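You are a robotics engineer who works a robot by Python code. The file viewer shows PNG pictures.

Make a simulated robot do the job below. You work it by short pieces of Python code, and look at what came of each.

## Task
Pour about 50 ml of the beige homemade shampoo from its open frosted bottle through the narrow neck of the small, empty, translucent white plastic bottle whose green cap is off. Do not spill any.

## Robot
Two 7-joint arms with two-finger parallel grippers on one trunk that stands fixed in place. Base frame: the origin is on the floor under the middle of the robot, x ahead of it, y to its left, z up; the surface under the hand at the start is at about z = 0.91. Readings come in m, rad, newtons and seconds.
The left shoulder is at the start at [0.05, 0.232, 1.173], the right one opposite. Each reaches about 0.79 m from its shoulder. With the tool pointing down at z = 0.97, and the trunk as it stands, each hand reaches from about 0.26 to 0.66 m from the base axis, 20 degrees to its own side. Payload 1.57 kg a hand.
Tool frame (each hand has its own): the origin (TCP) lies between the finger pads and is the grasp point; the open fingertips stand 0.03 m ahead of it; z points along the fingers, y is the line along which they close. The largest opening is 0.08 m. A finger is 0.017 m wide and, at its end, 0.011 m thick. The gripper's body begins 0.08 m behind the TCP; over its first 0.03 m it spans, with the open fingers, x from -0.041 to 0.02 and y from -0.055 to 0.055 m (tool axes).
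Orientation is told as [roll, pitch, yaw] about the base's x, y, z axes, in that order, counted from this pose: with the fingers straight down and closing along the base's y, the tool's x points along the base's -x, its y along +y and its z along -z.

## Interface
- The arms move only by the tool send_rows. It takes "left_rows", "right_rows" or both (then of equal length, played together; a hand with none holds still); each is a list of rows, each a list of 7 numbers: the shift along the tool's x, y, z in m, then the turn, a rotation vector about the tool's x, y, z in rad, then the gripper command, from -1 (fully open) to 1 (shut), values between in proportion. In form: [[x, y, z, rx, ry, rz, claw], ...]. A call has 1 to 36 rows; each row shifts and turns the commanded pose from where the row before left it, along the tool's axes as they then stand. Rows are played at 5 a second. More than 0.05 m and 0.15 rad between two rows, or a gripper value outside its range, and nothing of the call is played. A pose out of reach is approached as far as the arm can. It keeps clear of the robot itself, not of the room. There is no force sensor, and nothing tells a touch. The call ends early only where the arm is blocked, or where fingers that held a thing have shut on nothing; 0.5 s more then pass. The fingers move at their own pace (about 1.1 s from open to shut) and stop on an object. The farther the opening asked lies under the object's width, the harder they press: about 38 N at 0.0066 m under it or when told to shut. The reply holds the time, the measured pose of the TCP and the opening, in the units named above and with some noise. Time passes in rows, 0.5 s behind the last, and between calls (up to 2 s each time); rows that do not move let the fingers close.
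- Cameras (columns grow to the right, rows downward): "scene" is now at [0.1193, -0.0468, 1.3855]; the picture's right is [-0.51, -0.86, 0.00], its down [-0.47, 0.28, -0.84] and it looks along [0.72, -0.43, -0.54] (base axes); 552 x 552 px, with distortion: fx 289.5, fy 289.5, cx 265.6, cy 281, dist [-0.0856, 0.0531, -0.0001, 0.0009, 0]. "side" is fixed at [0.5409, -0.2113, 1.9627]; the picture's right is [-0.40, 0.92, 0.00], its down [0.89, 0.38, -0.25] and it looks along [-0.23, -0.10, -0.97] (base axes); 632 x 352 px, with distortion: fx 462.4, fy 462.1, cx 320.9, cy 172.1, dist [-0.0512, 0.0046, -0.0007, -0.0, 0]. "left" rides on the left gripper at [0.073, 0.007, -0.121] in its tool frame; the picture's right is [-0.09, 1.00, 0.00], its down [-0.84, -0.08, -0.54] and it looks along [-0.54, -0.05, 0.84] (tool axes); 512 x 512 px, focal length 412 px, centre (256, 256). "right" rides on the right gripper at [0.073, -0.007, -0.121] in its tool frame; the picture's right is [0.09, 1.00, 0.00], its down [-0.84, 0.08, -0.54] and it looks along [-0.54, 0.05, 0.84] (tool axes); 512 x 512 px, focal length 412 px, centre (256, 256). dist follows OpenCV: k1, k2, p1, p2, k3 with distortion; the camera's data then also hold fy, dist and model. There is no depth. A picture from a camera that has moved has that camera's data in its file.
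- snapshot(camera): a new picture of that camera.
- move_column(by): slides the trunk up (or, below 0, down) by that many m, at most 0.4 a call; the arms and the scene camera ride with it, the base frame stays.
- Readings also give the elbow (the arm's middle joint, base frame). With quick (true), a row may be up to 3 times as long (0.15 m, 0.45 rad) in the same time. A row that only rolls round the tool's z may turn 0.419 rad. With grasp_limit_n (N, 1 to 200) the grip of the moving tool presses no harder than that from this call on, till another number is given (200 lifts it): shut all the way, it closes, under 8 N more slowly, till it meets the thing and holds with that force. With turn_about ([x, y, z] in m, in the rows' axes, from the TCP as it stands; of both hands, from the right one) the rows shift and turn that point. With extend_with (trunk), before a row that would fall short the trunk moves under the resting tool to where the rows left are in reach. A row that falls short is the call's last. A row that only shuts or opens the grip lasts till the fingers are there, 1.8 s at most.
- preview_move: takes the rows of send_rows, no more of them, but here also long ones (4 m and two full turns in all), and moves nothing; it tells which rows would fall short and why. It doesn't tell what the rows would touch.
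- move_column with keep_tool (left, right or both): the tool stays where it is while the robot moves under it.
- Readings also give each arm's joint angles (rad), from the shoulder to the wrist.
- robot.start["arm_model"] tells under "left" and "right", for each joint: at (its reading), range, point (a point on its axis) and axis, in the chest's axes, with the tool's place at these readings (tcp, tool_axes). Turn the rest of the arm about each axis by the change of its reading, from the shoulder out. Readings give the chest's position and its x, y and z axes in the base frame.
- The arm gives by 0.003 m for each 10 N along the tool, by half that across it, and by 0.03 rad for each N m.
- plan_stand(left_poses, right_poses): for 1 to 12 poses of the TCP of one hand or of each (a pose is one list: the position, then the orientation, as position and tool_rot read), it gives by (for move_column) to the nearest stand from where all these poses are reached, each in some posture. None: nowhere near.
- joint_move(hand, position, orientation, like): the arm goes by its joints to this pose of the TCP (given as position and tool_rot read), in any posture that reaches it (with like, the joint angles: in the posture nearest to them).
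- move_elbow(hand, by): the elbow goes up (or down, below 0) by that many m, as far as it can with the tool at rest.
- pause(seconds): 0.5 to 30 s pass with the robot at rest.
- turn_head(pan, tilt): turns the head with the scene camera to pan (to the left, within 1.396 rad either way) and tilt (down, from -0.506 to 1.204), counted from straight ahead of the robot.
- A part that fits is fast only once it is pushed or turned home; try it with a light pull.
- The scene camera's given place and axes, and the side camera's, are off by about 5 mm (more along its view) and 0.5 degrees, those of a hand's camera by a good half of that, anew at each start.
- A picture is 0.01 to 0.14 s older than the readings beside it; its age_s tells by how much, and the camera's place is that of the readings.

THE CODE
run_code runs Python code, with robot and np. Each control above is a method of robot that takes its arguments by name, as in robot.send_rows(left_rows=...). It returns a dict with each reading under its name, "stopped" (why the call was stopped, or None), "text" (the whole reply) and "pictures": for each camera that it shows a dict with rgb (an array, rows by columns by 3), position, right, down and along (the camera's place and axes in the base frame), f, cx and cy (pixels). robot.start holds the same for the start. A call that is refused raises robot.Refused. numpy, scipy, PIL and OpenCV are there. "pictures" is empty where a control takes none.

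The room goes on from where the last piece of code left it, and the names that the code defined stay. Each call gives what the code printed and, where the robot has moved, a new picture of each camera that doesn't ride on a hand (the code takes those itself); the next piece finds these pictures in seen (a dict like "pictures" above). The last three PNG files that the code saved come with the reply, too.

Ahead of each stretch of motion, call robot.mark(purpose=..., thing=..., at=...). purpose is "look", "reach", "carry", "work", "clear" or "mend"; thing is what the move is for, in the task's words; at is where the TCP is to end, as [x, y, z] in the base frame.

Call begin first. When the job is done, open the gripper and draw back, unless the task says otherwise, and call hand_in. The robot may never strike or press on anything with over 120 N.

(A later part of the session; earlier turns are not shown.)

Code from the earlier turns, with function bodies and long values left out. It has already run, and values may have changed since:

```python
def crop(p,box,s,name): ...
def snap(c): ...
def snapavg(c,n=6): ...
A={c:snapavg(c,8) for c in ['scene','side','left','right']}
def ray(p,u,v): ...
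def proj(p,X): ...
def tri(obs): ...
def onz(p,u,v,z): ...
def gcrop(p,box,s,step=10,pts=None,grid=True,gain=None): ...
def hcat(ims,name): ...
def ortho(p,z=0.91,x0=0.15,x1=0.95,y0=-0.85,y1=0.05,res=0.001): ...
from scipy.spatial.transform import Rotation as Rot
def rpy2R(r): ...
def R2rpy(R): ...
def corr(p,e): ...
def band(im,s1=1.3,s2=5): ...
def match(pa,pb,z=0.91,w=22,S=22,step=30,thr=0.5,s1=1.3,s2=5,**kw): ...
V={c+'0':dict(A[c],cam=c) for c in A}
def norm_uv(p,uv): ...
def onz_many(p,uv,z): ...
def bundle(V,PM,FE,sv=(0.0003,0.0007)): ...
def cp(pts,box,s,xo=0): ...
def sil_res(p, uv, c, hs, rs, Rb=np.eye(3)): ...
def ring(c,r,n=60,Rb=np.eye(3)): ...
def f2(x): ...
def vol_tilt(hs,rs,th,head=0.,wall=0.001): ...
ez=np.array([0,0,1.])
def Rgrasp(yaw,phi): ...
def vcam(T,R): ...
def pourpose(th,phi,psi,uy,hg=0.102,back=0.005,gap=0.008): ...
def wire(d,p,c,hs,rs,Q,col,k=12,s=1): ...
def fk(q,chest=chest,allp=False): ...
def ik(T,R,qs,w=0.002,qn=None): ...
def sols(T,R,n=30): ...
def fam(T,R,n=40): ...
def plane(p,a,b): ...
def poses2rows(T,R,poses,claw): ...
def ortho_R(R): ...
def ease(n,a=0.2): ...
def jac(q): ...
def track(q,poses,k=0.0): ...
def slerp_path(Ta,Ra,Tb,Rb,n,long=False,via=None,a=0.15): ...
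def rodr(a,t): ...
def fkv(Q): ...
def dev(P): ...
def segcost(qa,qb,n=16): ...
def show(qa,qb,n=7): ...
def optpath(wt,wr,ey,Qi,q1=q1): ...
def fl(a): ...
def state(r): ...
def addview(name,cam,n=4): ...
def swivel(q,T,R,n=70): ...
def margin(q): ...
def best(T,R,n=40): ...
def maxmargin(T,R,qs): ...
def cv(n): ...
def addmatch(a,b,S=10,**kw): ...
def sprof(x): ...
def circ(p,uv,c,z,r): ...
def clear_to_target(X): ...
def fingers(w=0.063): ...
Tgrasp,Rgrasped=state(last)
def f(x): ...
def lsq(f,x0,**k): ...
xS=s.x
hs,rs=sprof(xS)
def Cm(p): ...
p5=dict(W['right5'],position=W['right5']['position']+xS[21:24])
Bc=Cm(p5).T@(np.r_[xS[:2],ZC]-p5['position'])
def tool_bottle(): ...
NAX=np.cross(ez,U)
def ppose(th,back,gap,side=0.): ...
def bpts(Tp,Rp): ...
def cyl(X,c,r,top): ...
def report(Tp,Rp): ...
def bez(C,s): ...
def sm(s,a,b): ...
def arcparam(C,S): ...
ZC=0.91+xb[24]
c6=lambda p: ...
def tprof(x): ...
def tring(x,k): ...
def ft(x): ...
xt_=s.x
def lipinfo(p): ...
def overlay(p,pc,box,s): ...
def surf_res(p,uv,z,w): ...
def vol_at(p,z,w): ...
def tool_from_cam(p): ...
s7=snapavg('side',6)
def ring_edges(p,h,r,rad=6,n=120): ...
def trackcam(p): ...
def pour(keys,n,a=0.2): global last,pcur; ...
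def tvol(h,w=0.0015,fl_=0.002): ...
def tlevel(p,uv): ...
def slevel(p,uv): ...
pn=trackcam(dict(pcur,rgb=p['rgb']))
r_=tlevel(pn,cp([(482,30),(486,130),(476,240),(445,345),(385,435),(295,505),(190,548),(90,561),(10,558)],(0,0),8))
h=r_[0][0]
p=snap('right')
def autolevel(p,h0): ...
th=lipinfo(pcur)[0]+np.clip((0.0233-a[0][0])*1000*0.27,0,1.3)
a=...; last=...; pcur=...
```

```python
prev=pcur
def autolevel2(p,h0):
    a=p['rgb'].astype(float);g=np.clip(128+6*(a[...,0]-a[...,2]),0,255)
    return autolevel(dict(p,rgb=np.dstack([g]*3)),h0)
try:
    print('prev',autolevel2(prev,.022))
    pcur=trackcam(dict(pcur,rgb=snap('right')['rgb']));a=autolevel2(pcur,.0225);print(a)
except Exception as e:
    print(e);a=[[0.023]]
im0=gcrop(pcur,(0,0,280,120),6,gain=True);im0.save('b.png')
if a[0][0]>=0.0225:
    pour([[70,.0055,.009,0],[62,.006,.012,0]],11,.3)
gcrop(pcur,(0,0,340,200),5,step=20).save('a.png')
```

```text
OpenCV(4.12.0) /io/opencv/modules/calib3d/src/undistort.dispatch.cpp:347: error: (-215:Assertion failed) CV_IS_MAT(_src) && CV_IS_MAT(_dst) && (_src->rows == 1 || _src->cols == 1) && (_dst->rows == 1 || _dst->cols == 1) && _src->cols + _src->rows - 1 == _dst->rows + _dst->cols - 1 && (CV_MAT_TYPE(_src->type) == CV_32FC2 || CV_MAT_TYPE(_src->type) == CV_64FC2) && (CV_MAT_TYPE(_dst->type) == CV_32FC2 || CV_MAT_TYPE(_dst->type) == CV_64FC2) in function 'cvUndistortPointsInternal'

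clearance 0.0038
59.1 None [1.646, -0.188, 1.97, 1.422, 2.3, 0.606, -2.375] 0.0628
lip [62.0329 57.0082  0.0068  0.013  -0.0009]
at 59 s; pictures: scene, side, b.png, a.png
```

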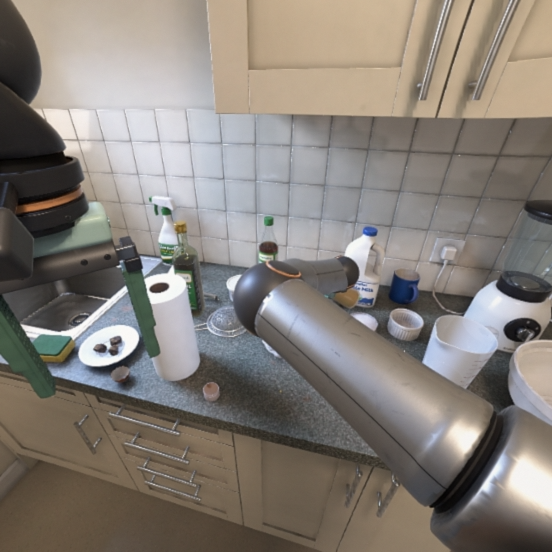

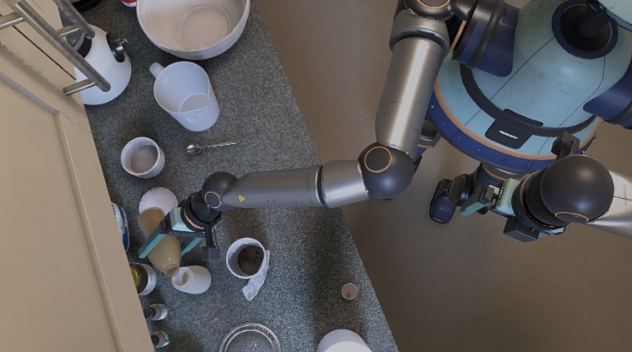

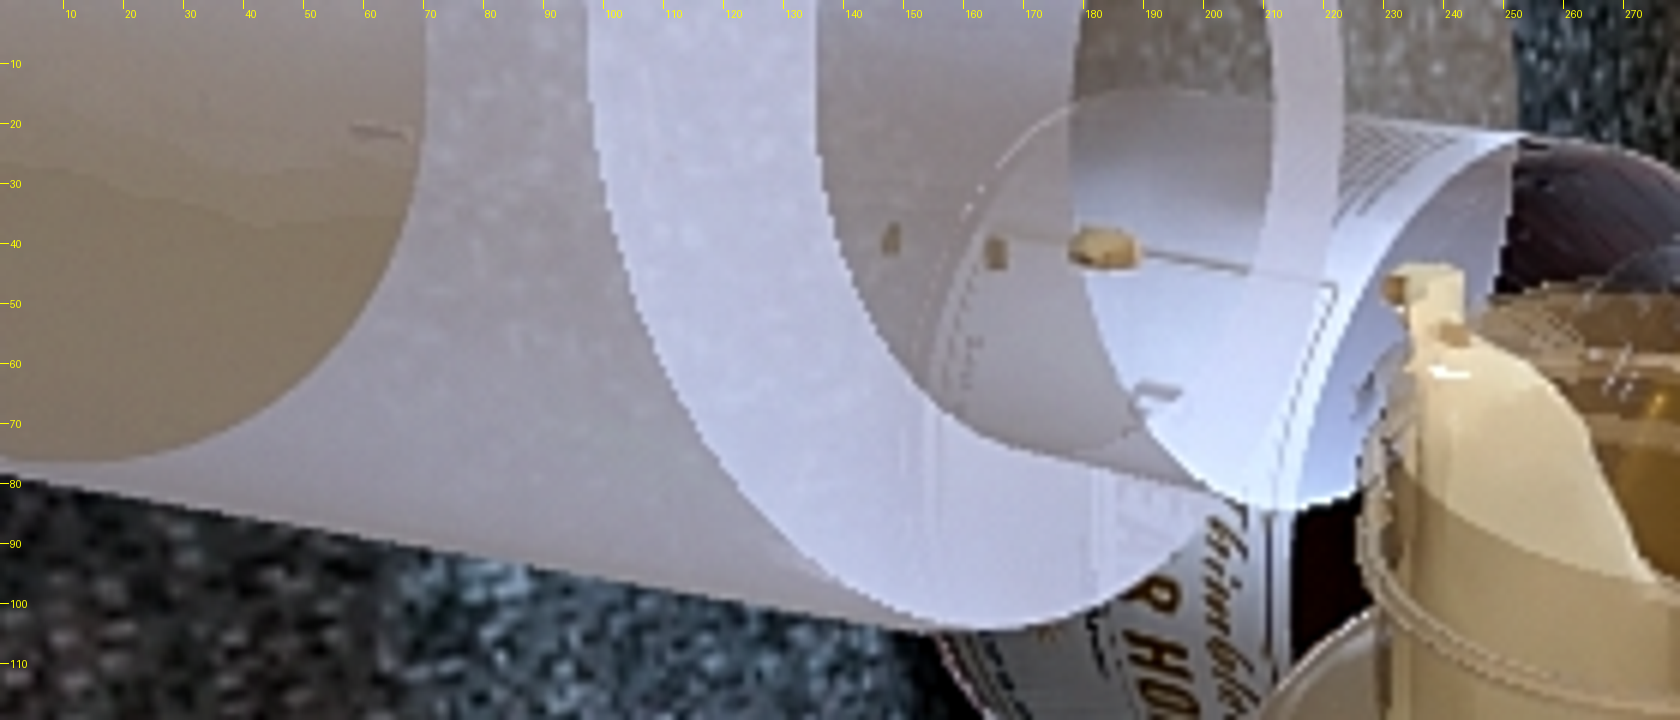

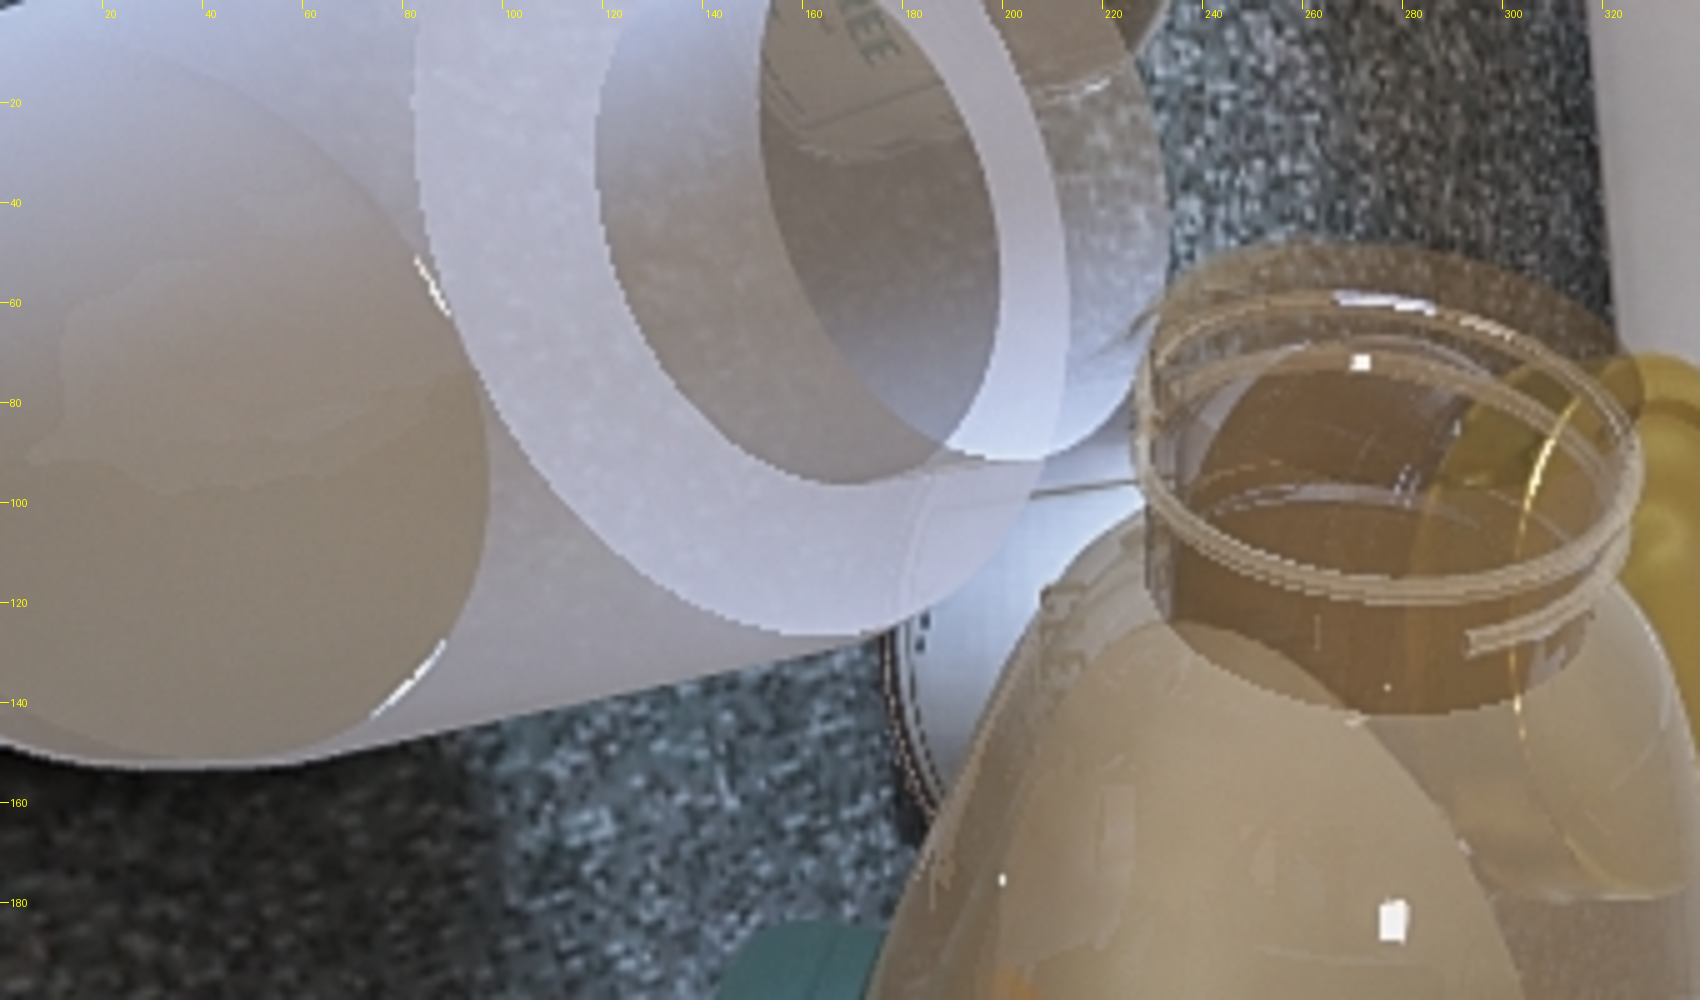

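```python
print('before',tlevel(prev,cp([(426,30),(426,120),(410,220),(370,315),(300,390),(210,440),(110,461),(20,458)],(0,0),6)))
print('now',tlevel(pcur,cp([(240,97),(340,170),(420,260),(470,360),(490,470),(478,580),(435,660),(375,718),(290,755),(200,760),(100,745),(20,712)],(0,0),5)))
p=snapavg('right',4);pcur=trackcam(dict(pcur,rgb=p['rgb']));print(np.array(lipinfo(pcur)))
hcat([gcrop(p,(0,0,120,165),7,gain=True),gcrop(p,(150,30,370,420),3,step=20,gain=True)],'a.png')
s8=snapavg('side',6);hcat([gcrop(s7,(135,225,235,325),8),gcrop(s8,(135,225,235,325),8)],'b.png')
far5=cp([(1135,668),(1200,605),(1350,547),(1510,530),(1680,560),(1820,650),(1850,985),(1730,1062),(1570,1089),(1400,1060),(1250,985),(1150,890)],(160,35),5,1000)
s=lsq(lambda x:circ(p5,far5,xS[:2],0.9104+x[0],x[1]),np.array([.124,.026]));print(s.x,s.fun,np.interp(s.x[0],hs,rs))
```

```text
before (array([0.0223, 0.0292]), 0.00016, np.float64(51.9))
now (array([0.0232, 0.0294]), 0.00017, np.float64(54.3))
[62.0473 57.0271  0.0067  0.0132 -0.001 ]
[0.125  0.0259] [ 0.0003  0.0001 -0.0006 -0.      0.0007 -0.0003 -0.      0.0005  0.0005 -0.0001 -0.0006 -0.0004] 0.026647603677271512
at 60 s; pictures: a.png, b.png
```

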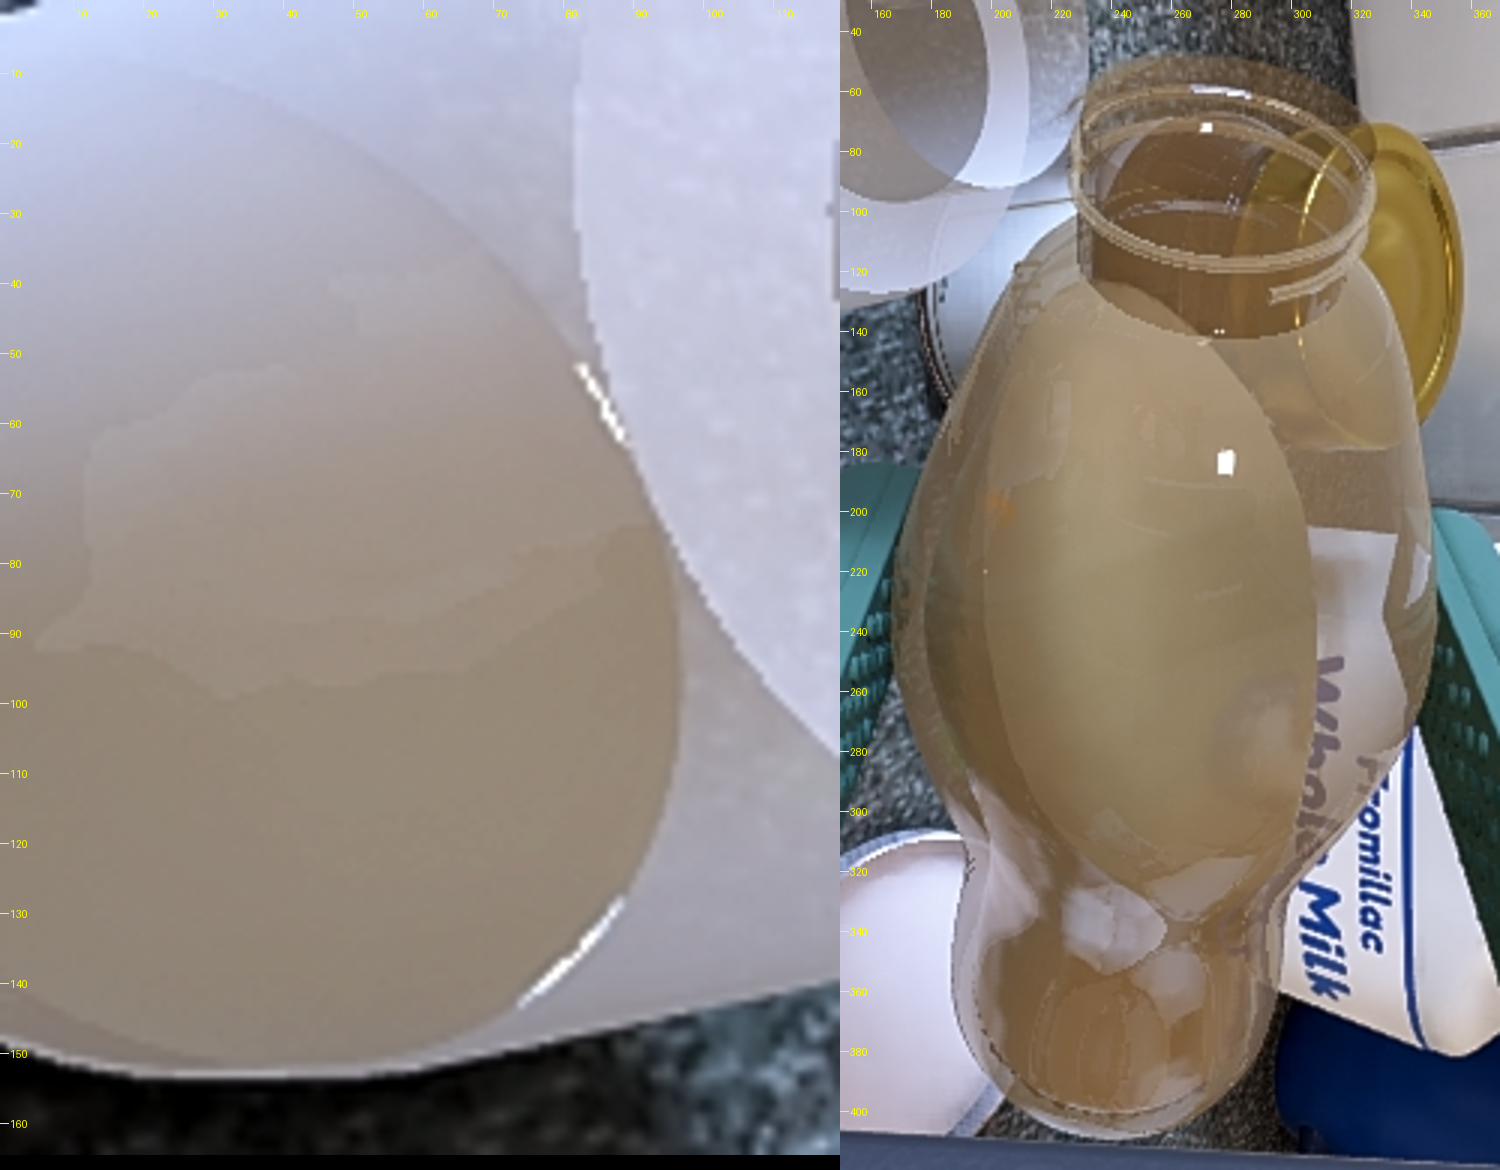

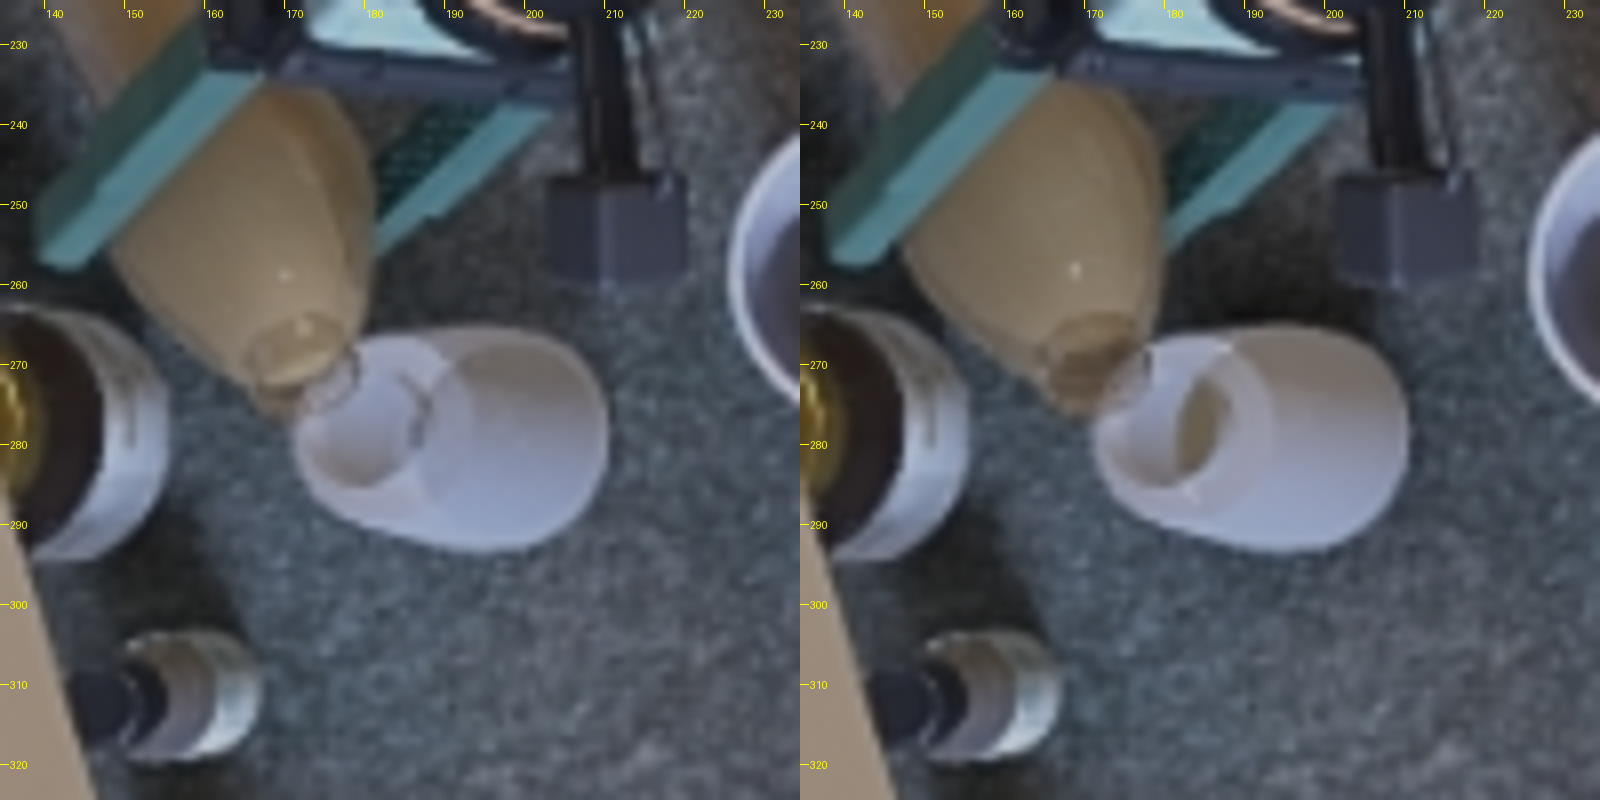

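```python
sl=slevel(pcur,cp([(1005,420),(988,520),(986,620),(1003,720),(1050,815),(1195,320),(1265,410),(1305,520),(1317,640),(1310,760)],(150,30),3,840));print(sl,'lost',284.0-sl[2][0][0],259.6-sl[2][1][0])
T,R=state(last);Tc,Rc=tool_from_cam(pcur);print(T-Tc,np.degrees(Rot.from_matrix(R@Rc.T).as_rotvec()))
Ts=(T+Tc)/2;th0=np.radians(lipinfo(pcur)[0])
Rup=Rot.from_rotvec(-NAX*th0).as_matrix()@R;rv=Rot.from_matrix(Rgrasped@Rup.T).as_rotvec()
Tend=Tgrasp+[0,0,0.0003]
C=[Ts,[0.50,-0.575,1.06],[0.37,-0.42,1.09],Tend+[0,0,0.075],Tend]
n=32;tt=np.arange(1,n+1)/n
t_=np.linspace(0,1,2001);v=np.minimum(1,t_/0.3)*np.minimum(1,(1-t_)/0.45)**1.4;s_=np.cumsum(v);S=arcparam(C,np.interp(tt,t_,s_/s_[-1]))
poses=[(bez(C,s),Rot.from_rotvec(NAX*th0*(1-sm(t,0,0.56))).as_matrix()@Rot.from_rotvec(rv*sm(t,0.05,0.66)).as_matrix()@Rup) for s,t in zip(S,tt)]
for t,r in poses[:4]+poses[5::2]: print(report(t,r))
rows=poses2rows(Ts,R,poses,1);print(np.linalg.norm(np.array(rows)[:,3:6],axis=1).max())
print(robot.preview_move(right_rows=rows)['text'])
```

```text
(array([1.0409, 0.0042]), 0.00052, [[233.5712, -0.0164], [212.4665, -0.0172]]) lost 50.428799999999995 47.133500000000026
[-0.0018  0.0001 -0.0002] [-0.1067  0.3059 -0.0253]
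tilt 61.7 T [ 0.594 -0.526  1.043] target 0.0063 fing 0.0186 cup 0.062 wrap 0.104 jar 0.044 low 0.057 milk 0.052
tilt 60.2 T [ 0.59  -0.528  1.044] target 0.0098 fing 0.0206 cup 0.064 wrap 0.106 jar 0.046 low 0.056 milk 0.053
tilt 57.7 T [ 0.585 -0.53   1.045] target 0.0156 fing 0.0241 cup 0.067 wrap 0.109 jar 0.049 low 0.054 milk 0.055
tilt 54.4 T [ 0.578 -0.532  1.046] target 0.0237 fing 0.0294 cup 0.070 wrap 0.113 jar 0.055 low 0.051 milk 0.058
tilt 46.1 T [ 0.555 -0.534  1.051] target 0.0449 fing 0.0465 cup 0.073 wrap 0.118 jar 0.075 low 0.047 milk 0.072
tilt 36.2 T [ 0.525 -0.525  1.057] target 0.0677 fing 0.0726 cup 0.067 wrap 0.111 jar 0.102 low 0.046 milk 0.100
tilt 25.8 T [ 0.492 -0.501  1.064] target 0.0916 fing 0.0989 cup 0.060 wrap 0.099 jar 0.136 low 0.048 milk 0.140
tilt 16.0 T [ 0.467 -0.465  1.07 ] target 0.1150 fing 0.1093 cup 0.058 wrap 0.092 jar 0.171 low 0.053 milk 0.185
tilt 7.7 T [ 0.452 -0.424  1.074] target 0.1340 fing 0.1235 cup 0.037 wrap 0.067 jar 0.206 low 0.059 milk 0.227
tilt 2.0 T [ 0.445 -0.38   1.075] target 0.1535 fing 0.1425 cup 0.027 wrap 0.044 jar 0.240 low 0.062 milk 0.264
tilt 0.0 T [ 0.445 -0.336  1.072] target 0.1761 fing 0.1663 cup 0.036 wrap 0.038 jar 0.270 low 0.060 milk 0.294
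tilt 0.0 T [ 0.451 -0.299  1.065] target 0.1954 fing 0.1850 cup 0.052 wrap 0.044 jar 0.291 low 0.053 milk 0.316
tilt 0.0 T [ 0.459 -0.272  1.055] target 0.2096 fing 0.1969 cup 0.066 wrap 0.054 jar 0.305 low 0.043 milk 0.330
tilt 0.0 T [ 0.466 -0.254  1.042] target 0.2186 fing 0.2040 cup 0.066 wrap 0.061 jar 0.311 low 0.031 milk 0.338
tilt 0.0 T [ 0.47  -0.245  1.03 ] target 0.2232 fing 0.2064 cup 0.065 wrap 0.055 jar 0.313 low 0.018 milk 0.341
tilt 0.0 T [ 0.472 -0.242  1.02 ] target 0.2248 fing 0.2066 cup 0.062 wrap 0.051 jar 0.314 low 0.009 milk 0.342
tilt 0.0 T [ 0.472 -0.241  1.015] target 0.2251 fing 0.2063 cup 0.061 wrap 0.050 jar 0.313 low 0.004 milk 0.343
tilt 0.0 T [ 0.472 -0.241  1.014] target 0.2251 fing 0.2062 cup 0.061 wrap 0.049 jar 0.313 low 0.002 milk 0.343
0.10554976340004936
every row is in reach
at 60 s; pictures: scene, side
```

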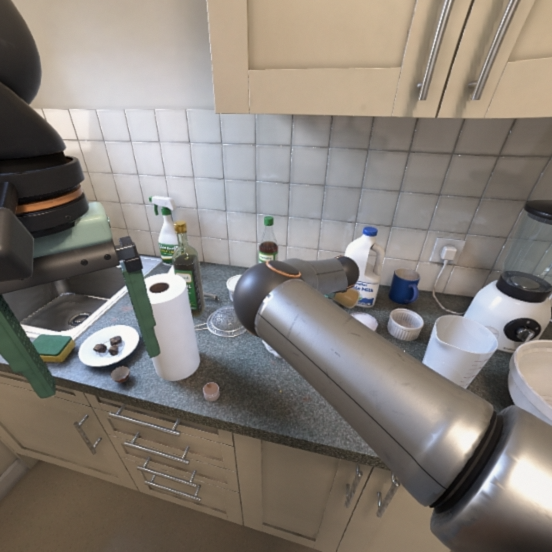

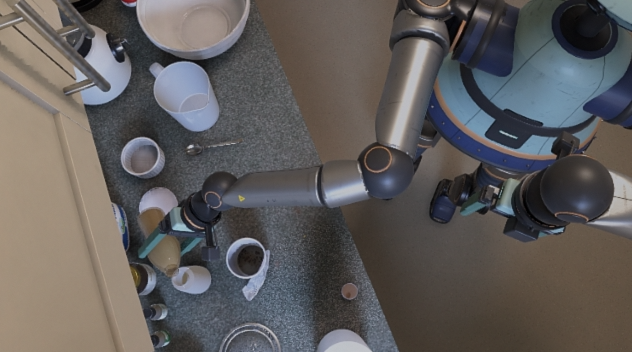

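```python
poses=[(t-ez*0.0008*s,r) for (t,r),s in zip(poses,S)]
rows=poses2rows(Ts,R,poses,1)
robot.mark(purpose='carry',thing='open frosted bottle of shampoo, back to its place',at=fl(poses[-1][0]))
last=robot.send_rows(right_rows=rows);print(last['text'])
T,R=state(last);print(T-Tgrasp,np.degrees(Rot.from_matrix(R@Rgrasped.T).as_rotvec()))
p=addview('right9','right');print(p['position']-V['right5']['position'])
hcat([gcrop(V['right5'],(110,0,410,440),3,step=20),gcrop(p,(110,0,410,440),3,step=20)],'a.png')
```

```text
time: 66.4
left_position: [0.347, -0.0122, 1.2897]
left_tool_rot: [-0.002, -0.001, 0.003]
left_grip_width: 0.0799
left_joint angles: [2.135, 0.152, -1.433, 1.492, -1.018, 1.808, -1.691]
left_elbow: [0.2971, 0.2576, 1.4239]
right_position: [0.4736, -0.2399, 1.0138]
right_tool_rot: [0.001, 1.261, -2.357]
right_grip_width: 0.0628
right_joint angles: [1.778, -0.112, 2.508, 1.909, 2.272, 1.798, -2.78]
right_elbow: [0.3418, -0.2095, 1.3063]
right joints allow a turn about the tool's z of: [5.76, -0.349]
trunk travel left (down, up): [-0.431, 0.012]
chest position: [-0.0, -0.0004, 1.2617]
chest axes: [[1.0, 0.0, 0.0002], [0.0, 1.0, -0.0001], [-0.0002, 0.0001, 1.0]]
head pan, tilt: [-0.532, 0.574]
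[ 0.0016  0.0014 -0.0001] [ 0.0215 -0.2209 -0.1499]
[0.0002 0.0008 0.0017]
at 66 s; pictures: scene, side, a.png
```

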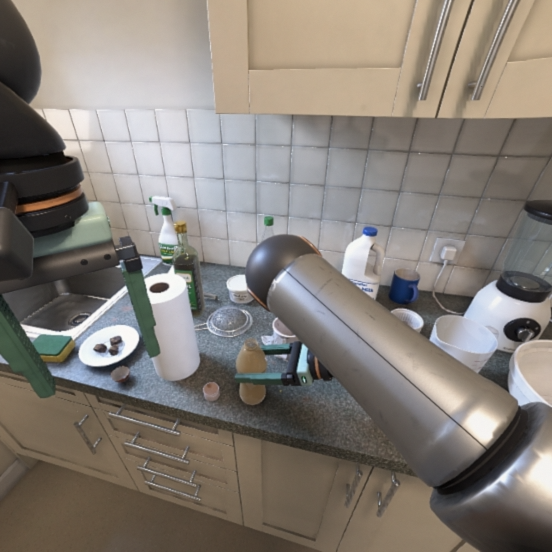

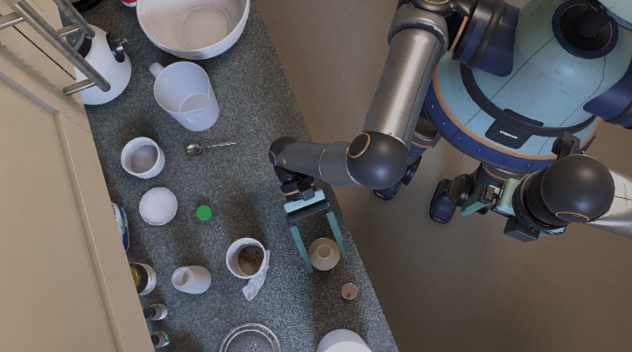

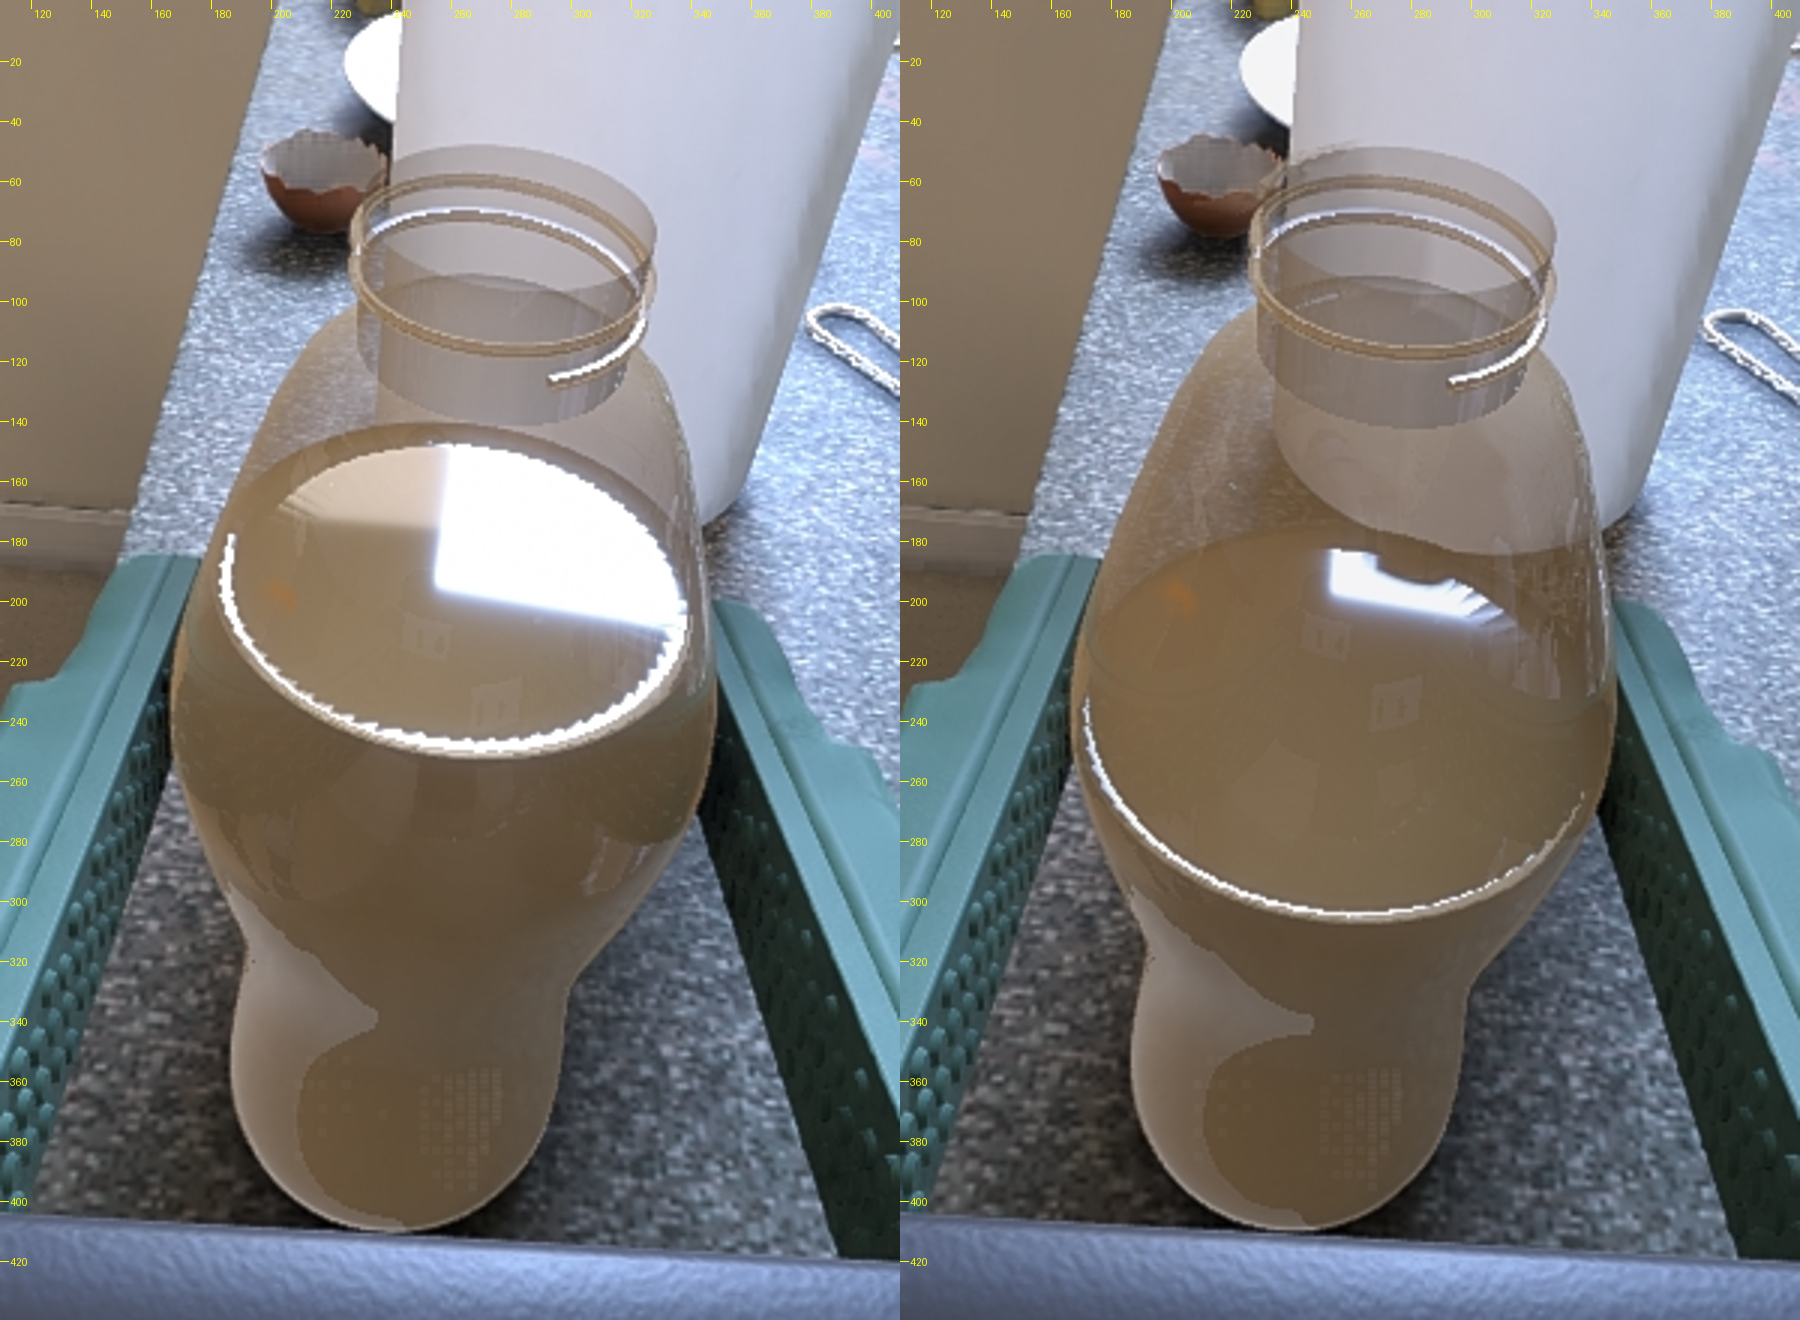

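```python
uv=cp([(1084,720),(1095,790),(1150,862),(1240,907),(1350,923),(1460,908),(1545,862),(1590,800),(1105,615),(1200,548),(1300,525)],(110,0),3,900)-[0,0.7]
s=lsq(lambda x:circ(p5,uv,xS[:2],0.9104+x[0],x[1]),np.array([.105,.031]));print(s.x,s.fun,np.interp(s.x[0],hs,rs))
hh=np.linspace(s.x[0],.125,50);print('lost ml',np.trapezoid(np.pi*(np.interp(hh,hs,rs)-.0008)**2,hh)*1e6)
pa=dict(p5);pb=dict(p5,rgb=p['rgb'])
ms=[m_ for m_ in match(pa,pb,S=10,step=16,w=16,thr=.7) if np.linalg.norm(m_[3])>0.0005]
ua=np.array([m_[0] for m_ in ms]);ub=np.array([m_[1] for m_ in ms])
s=lsq(lambda e:np.r_[((onz_many(pa,ua,.91)-onz_many(corr(pb,e),ub,.91))[:,:2]/.0002).ravel(),e/.004],np.zeros(6),loss='cauchy');q=corr(pb,s.x)
print(len(ms),'base shift',q['position']+Cm(q)@Bc-(p5['position']+Cm(p5)@Bc))
Tout=T-0.12*R[:,2]+[0,-0.005,0.035]
back=[(bez([T,T-0.075*R[:,2],Tout],s_),R) for s_ in ease(10,.35)]
rows=[[0,0,0,0,0,0,-1]]*2+poses2rows(T,R,back,-1)
print(robot.preview_move(right_rows=rows)['text'])
```

```text
[0.1048 0.0315] [-0.0011  0.0001  0.0009  0.0005 -0.0001 -0.0002 -0.0002 -0.0005  0.0002 -0.      0.0003] 0.03186431635418369
lost ml 53.030855851574756
97 base shift [0.0011 0.0013 0.0005]
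every row is in reach
at 66 s; pictures: scene, side
```

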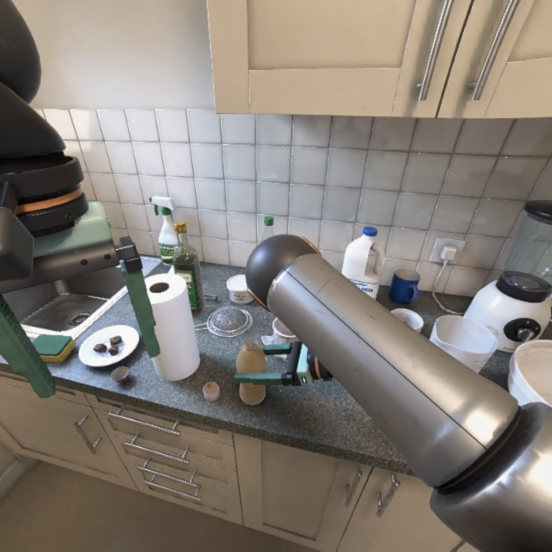

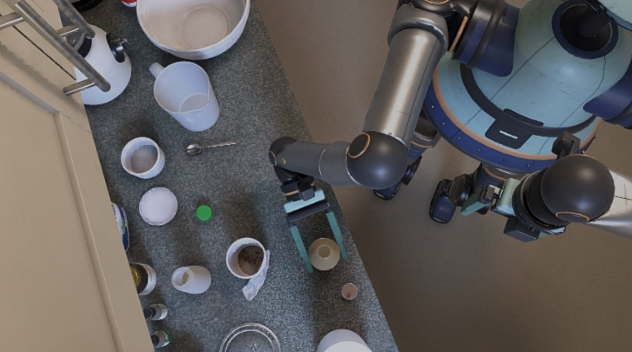

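```python
robot.mark(purpose='clear',thing='open frosted bottle of shampoo',at=fl(Tout))
dn=R.T@np.array([0,0,-0.0007])
last=robot.send_rows(right_rows=[fl(np.r_[dn,0,0,0,1]),[0,0,0,0,0,0,-1]]);print(last['right_grip_width'],last['stopped'])
if last['right_grip_width']>0.076:
    last=robot.send_rows(right_rows=poses2rows(T,R,back,-1));print(last['text'])
p=snap('right');crop(p,(0,0,512,512),2,'a.png')
s9=snapavg('side',8);hcat([gcrop(A['side'],(110,170,370,350),3,grid=False),gcrop(s9,(110,170,370,350),3,grid=False)],'b.png')
hcat([gcrop(A['side'],(135,225,235,325),8),gcrop(s9,(135,225,235,325),8)],'c.png')
```

```text
0.0798 None
time: 69.5
left_position: [0.3473, -0.0123, 1.2896]
left_tool_rot: [-0.002, -0.001, 0.003]
left_grip_width: 0.0799
left_joint angles: [2.136, 0.152, -1.431, 1.489, -1.016, 1.812, -1.691]
left_elbow: [0.2993, 0.2565, 1.4191]
right_position: [0.3927, -0.3264, 1.0855]
right_tool_rot: [0.001, 1.259, -2.359]
right_grip_width: 0.0798
right_joint angles: [1.946, 0.129, 2.264, 2.077, 1.862, 1.984, -2.922]
right_elbow: [0.325, -0.2862, 1.3576]
right joints allow a turn about the tool's z of: [5.934, 0.0]
trunk travel left (down, up): [-0.431, 0.012]
chest position: [0.0006, 0.0, 1.2609]
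chest axes: [[1.0, 0.0, 0.0], [0.0, 1.0, 0.0001], [0.0, -0.0001, 1.0]]
head pan, tilt: [-0.532, 0.574]
at 70 s; pictures: scene, side, a.png, b.png, c.png
```

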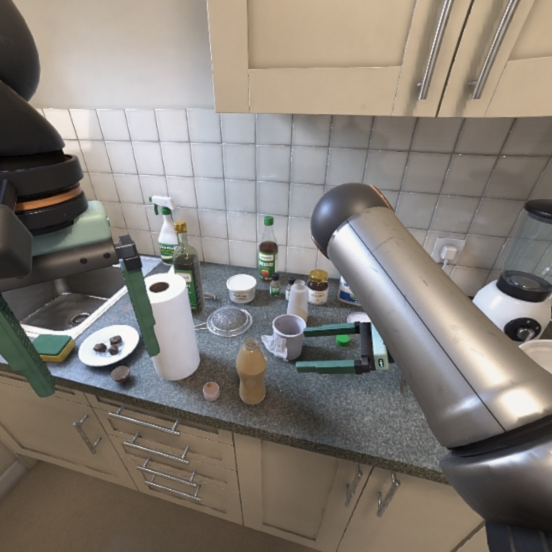

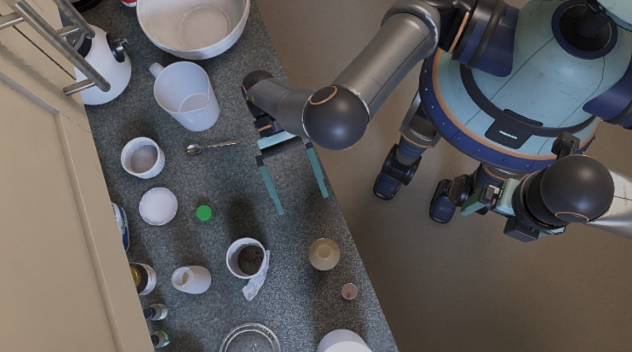

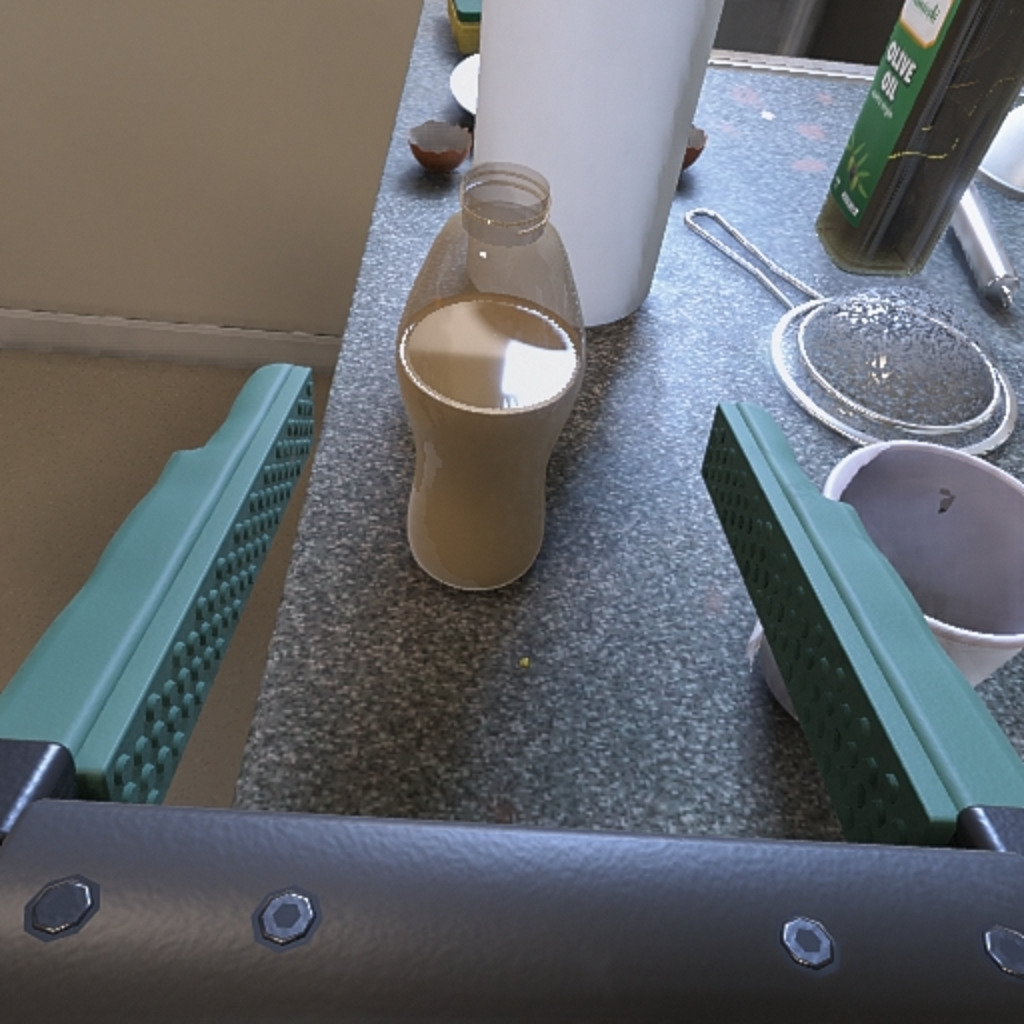

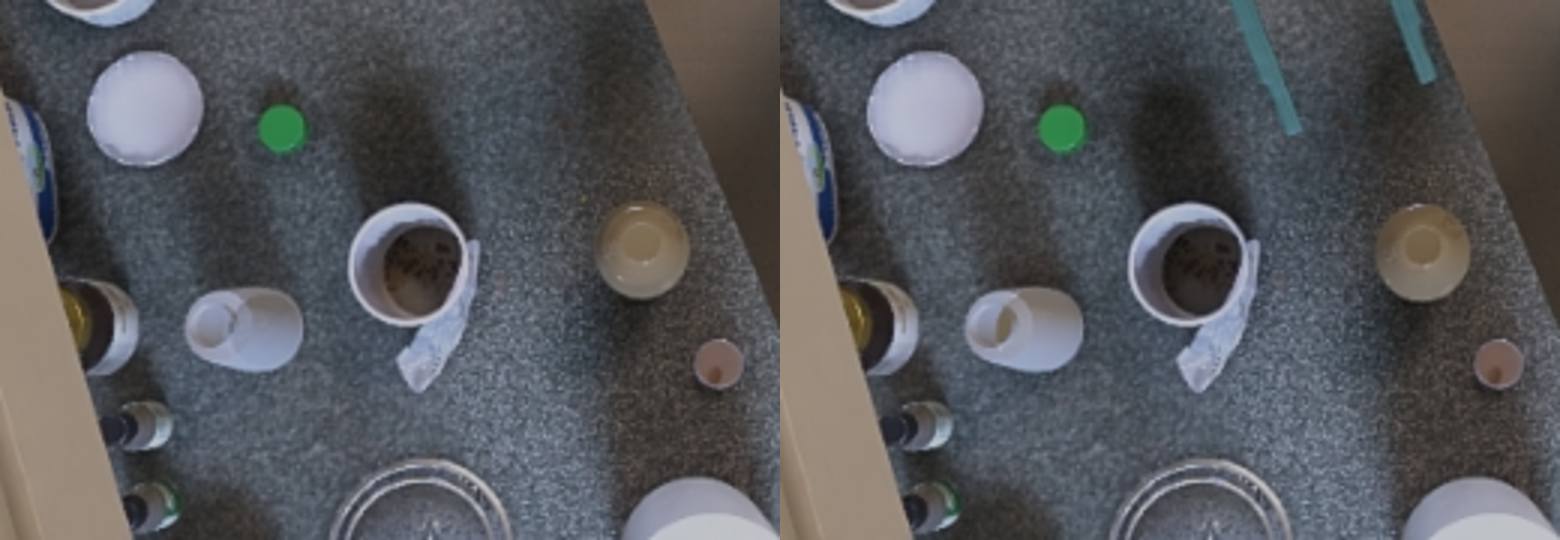

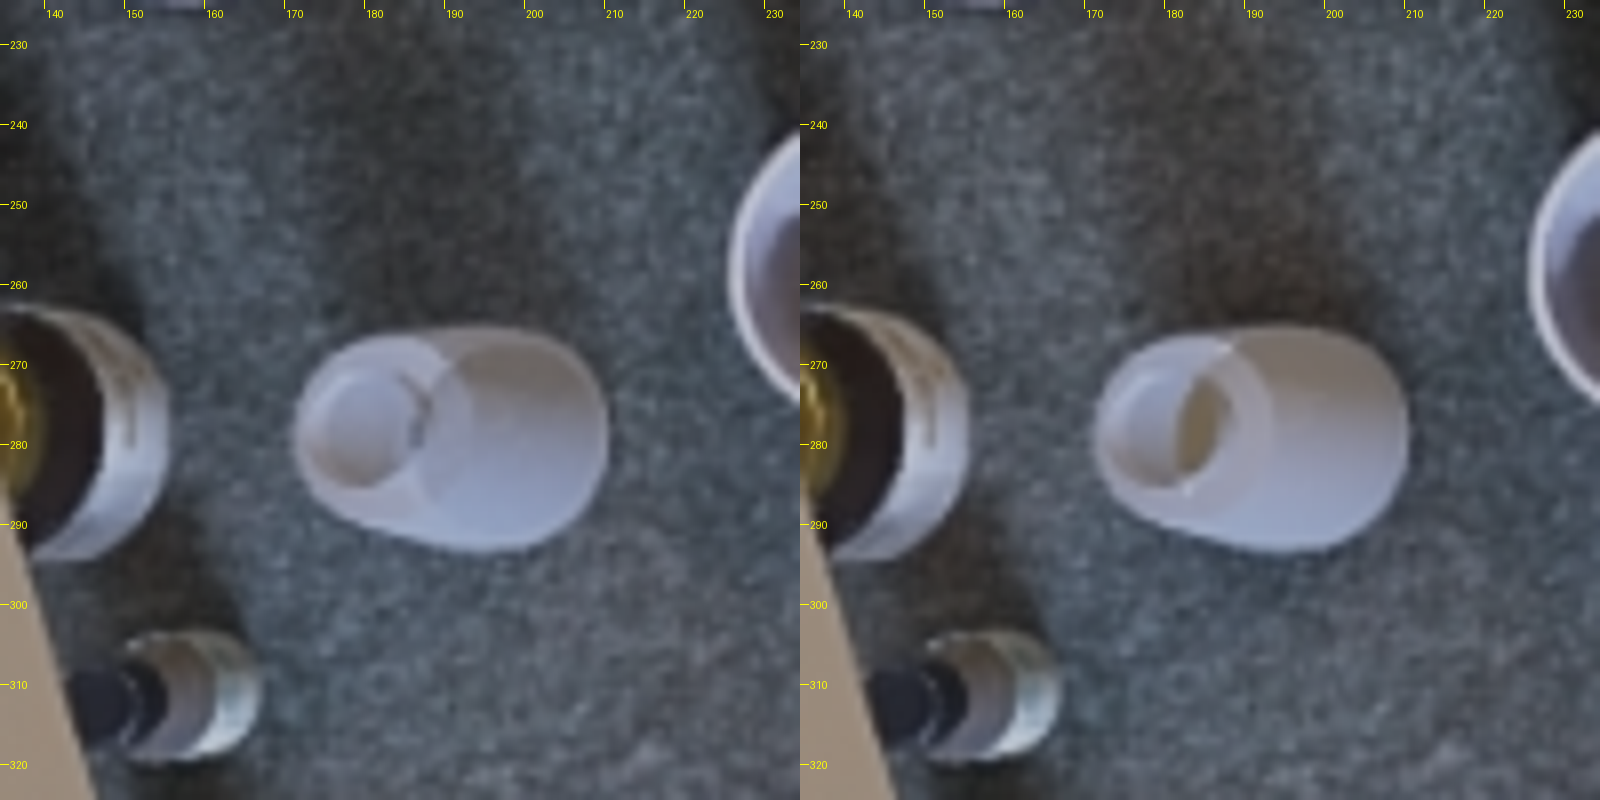

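Request:
hand_in()

```text
Handed in.
```

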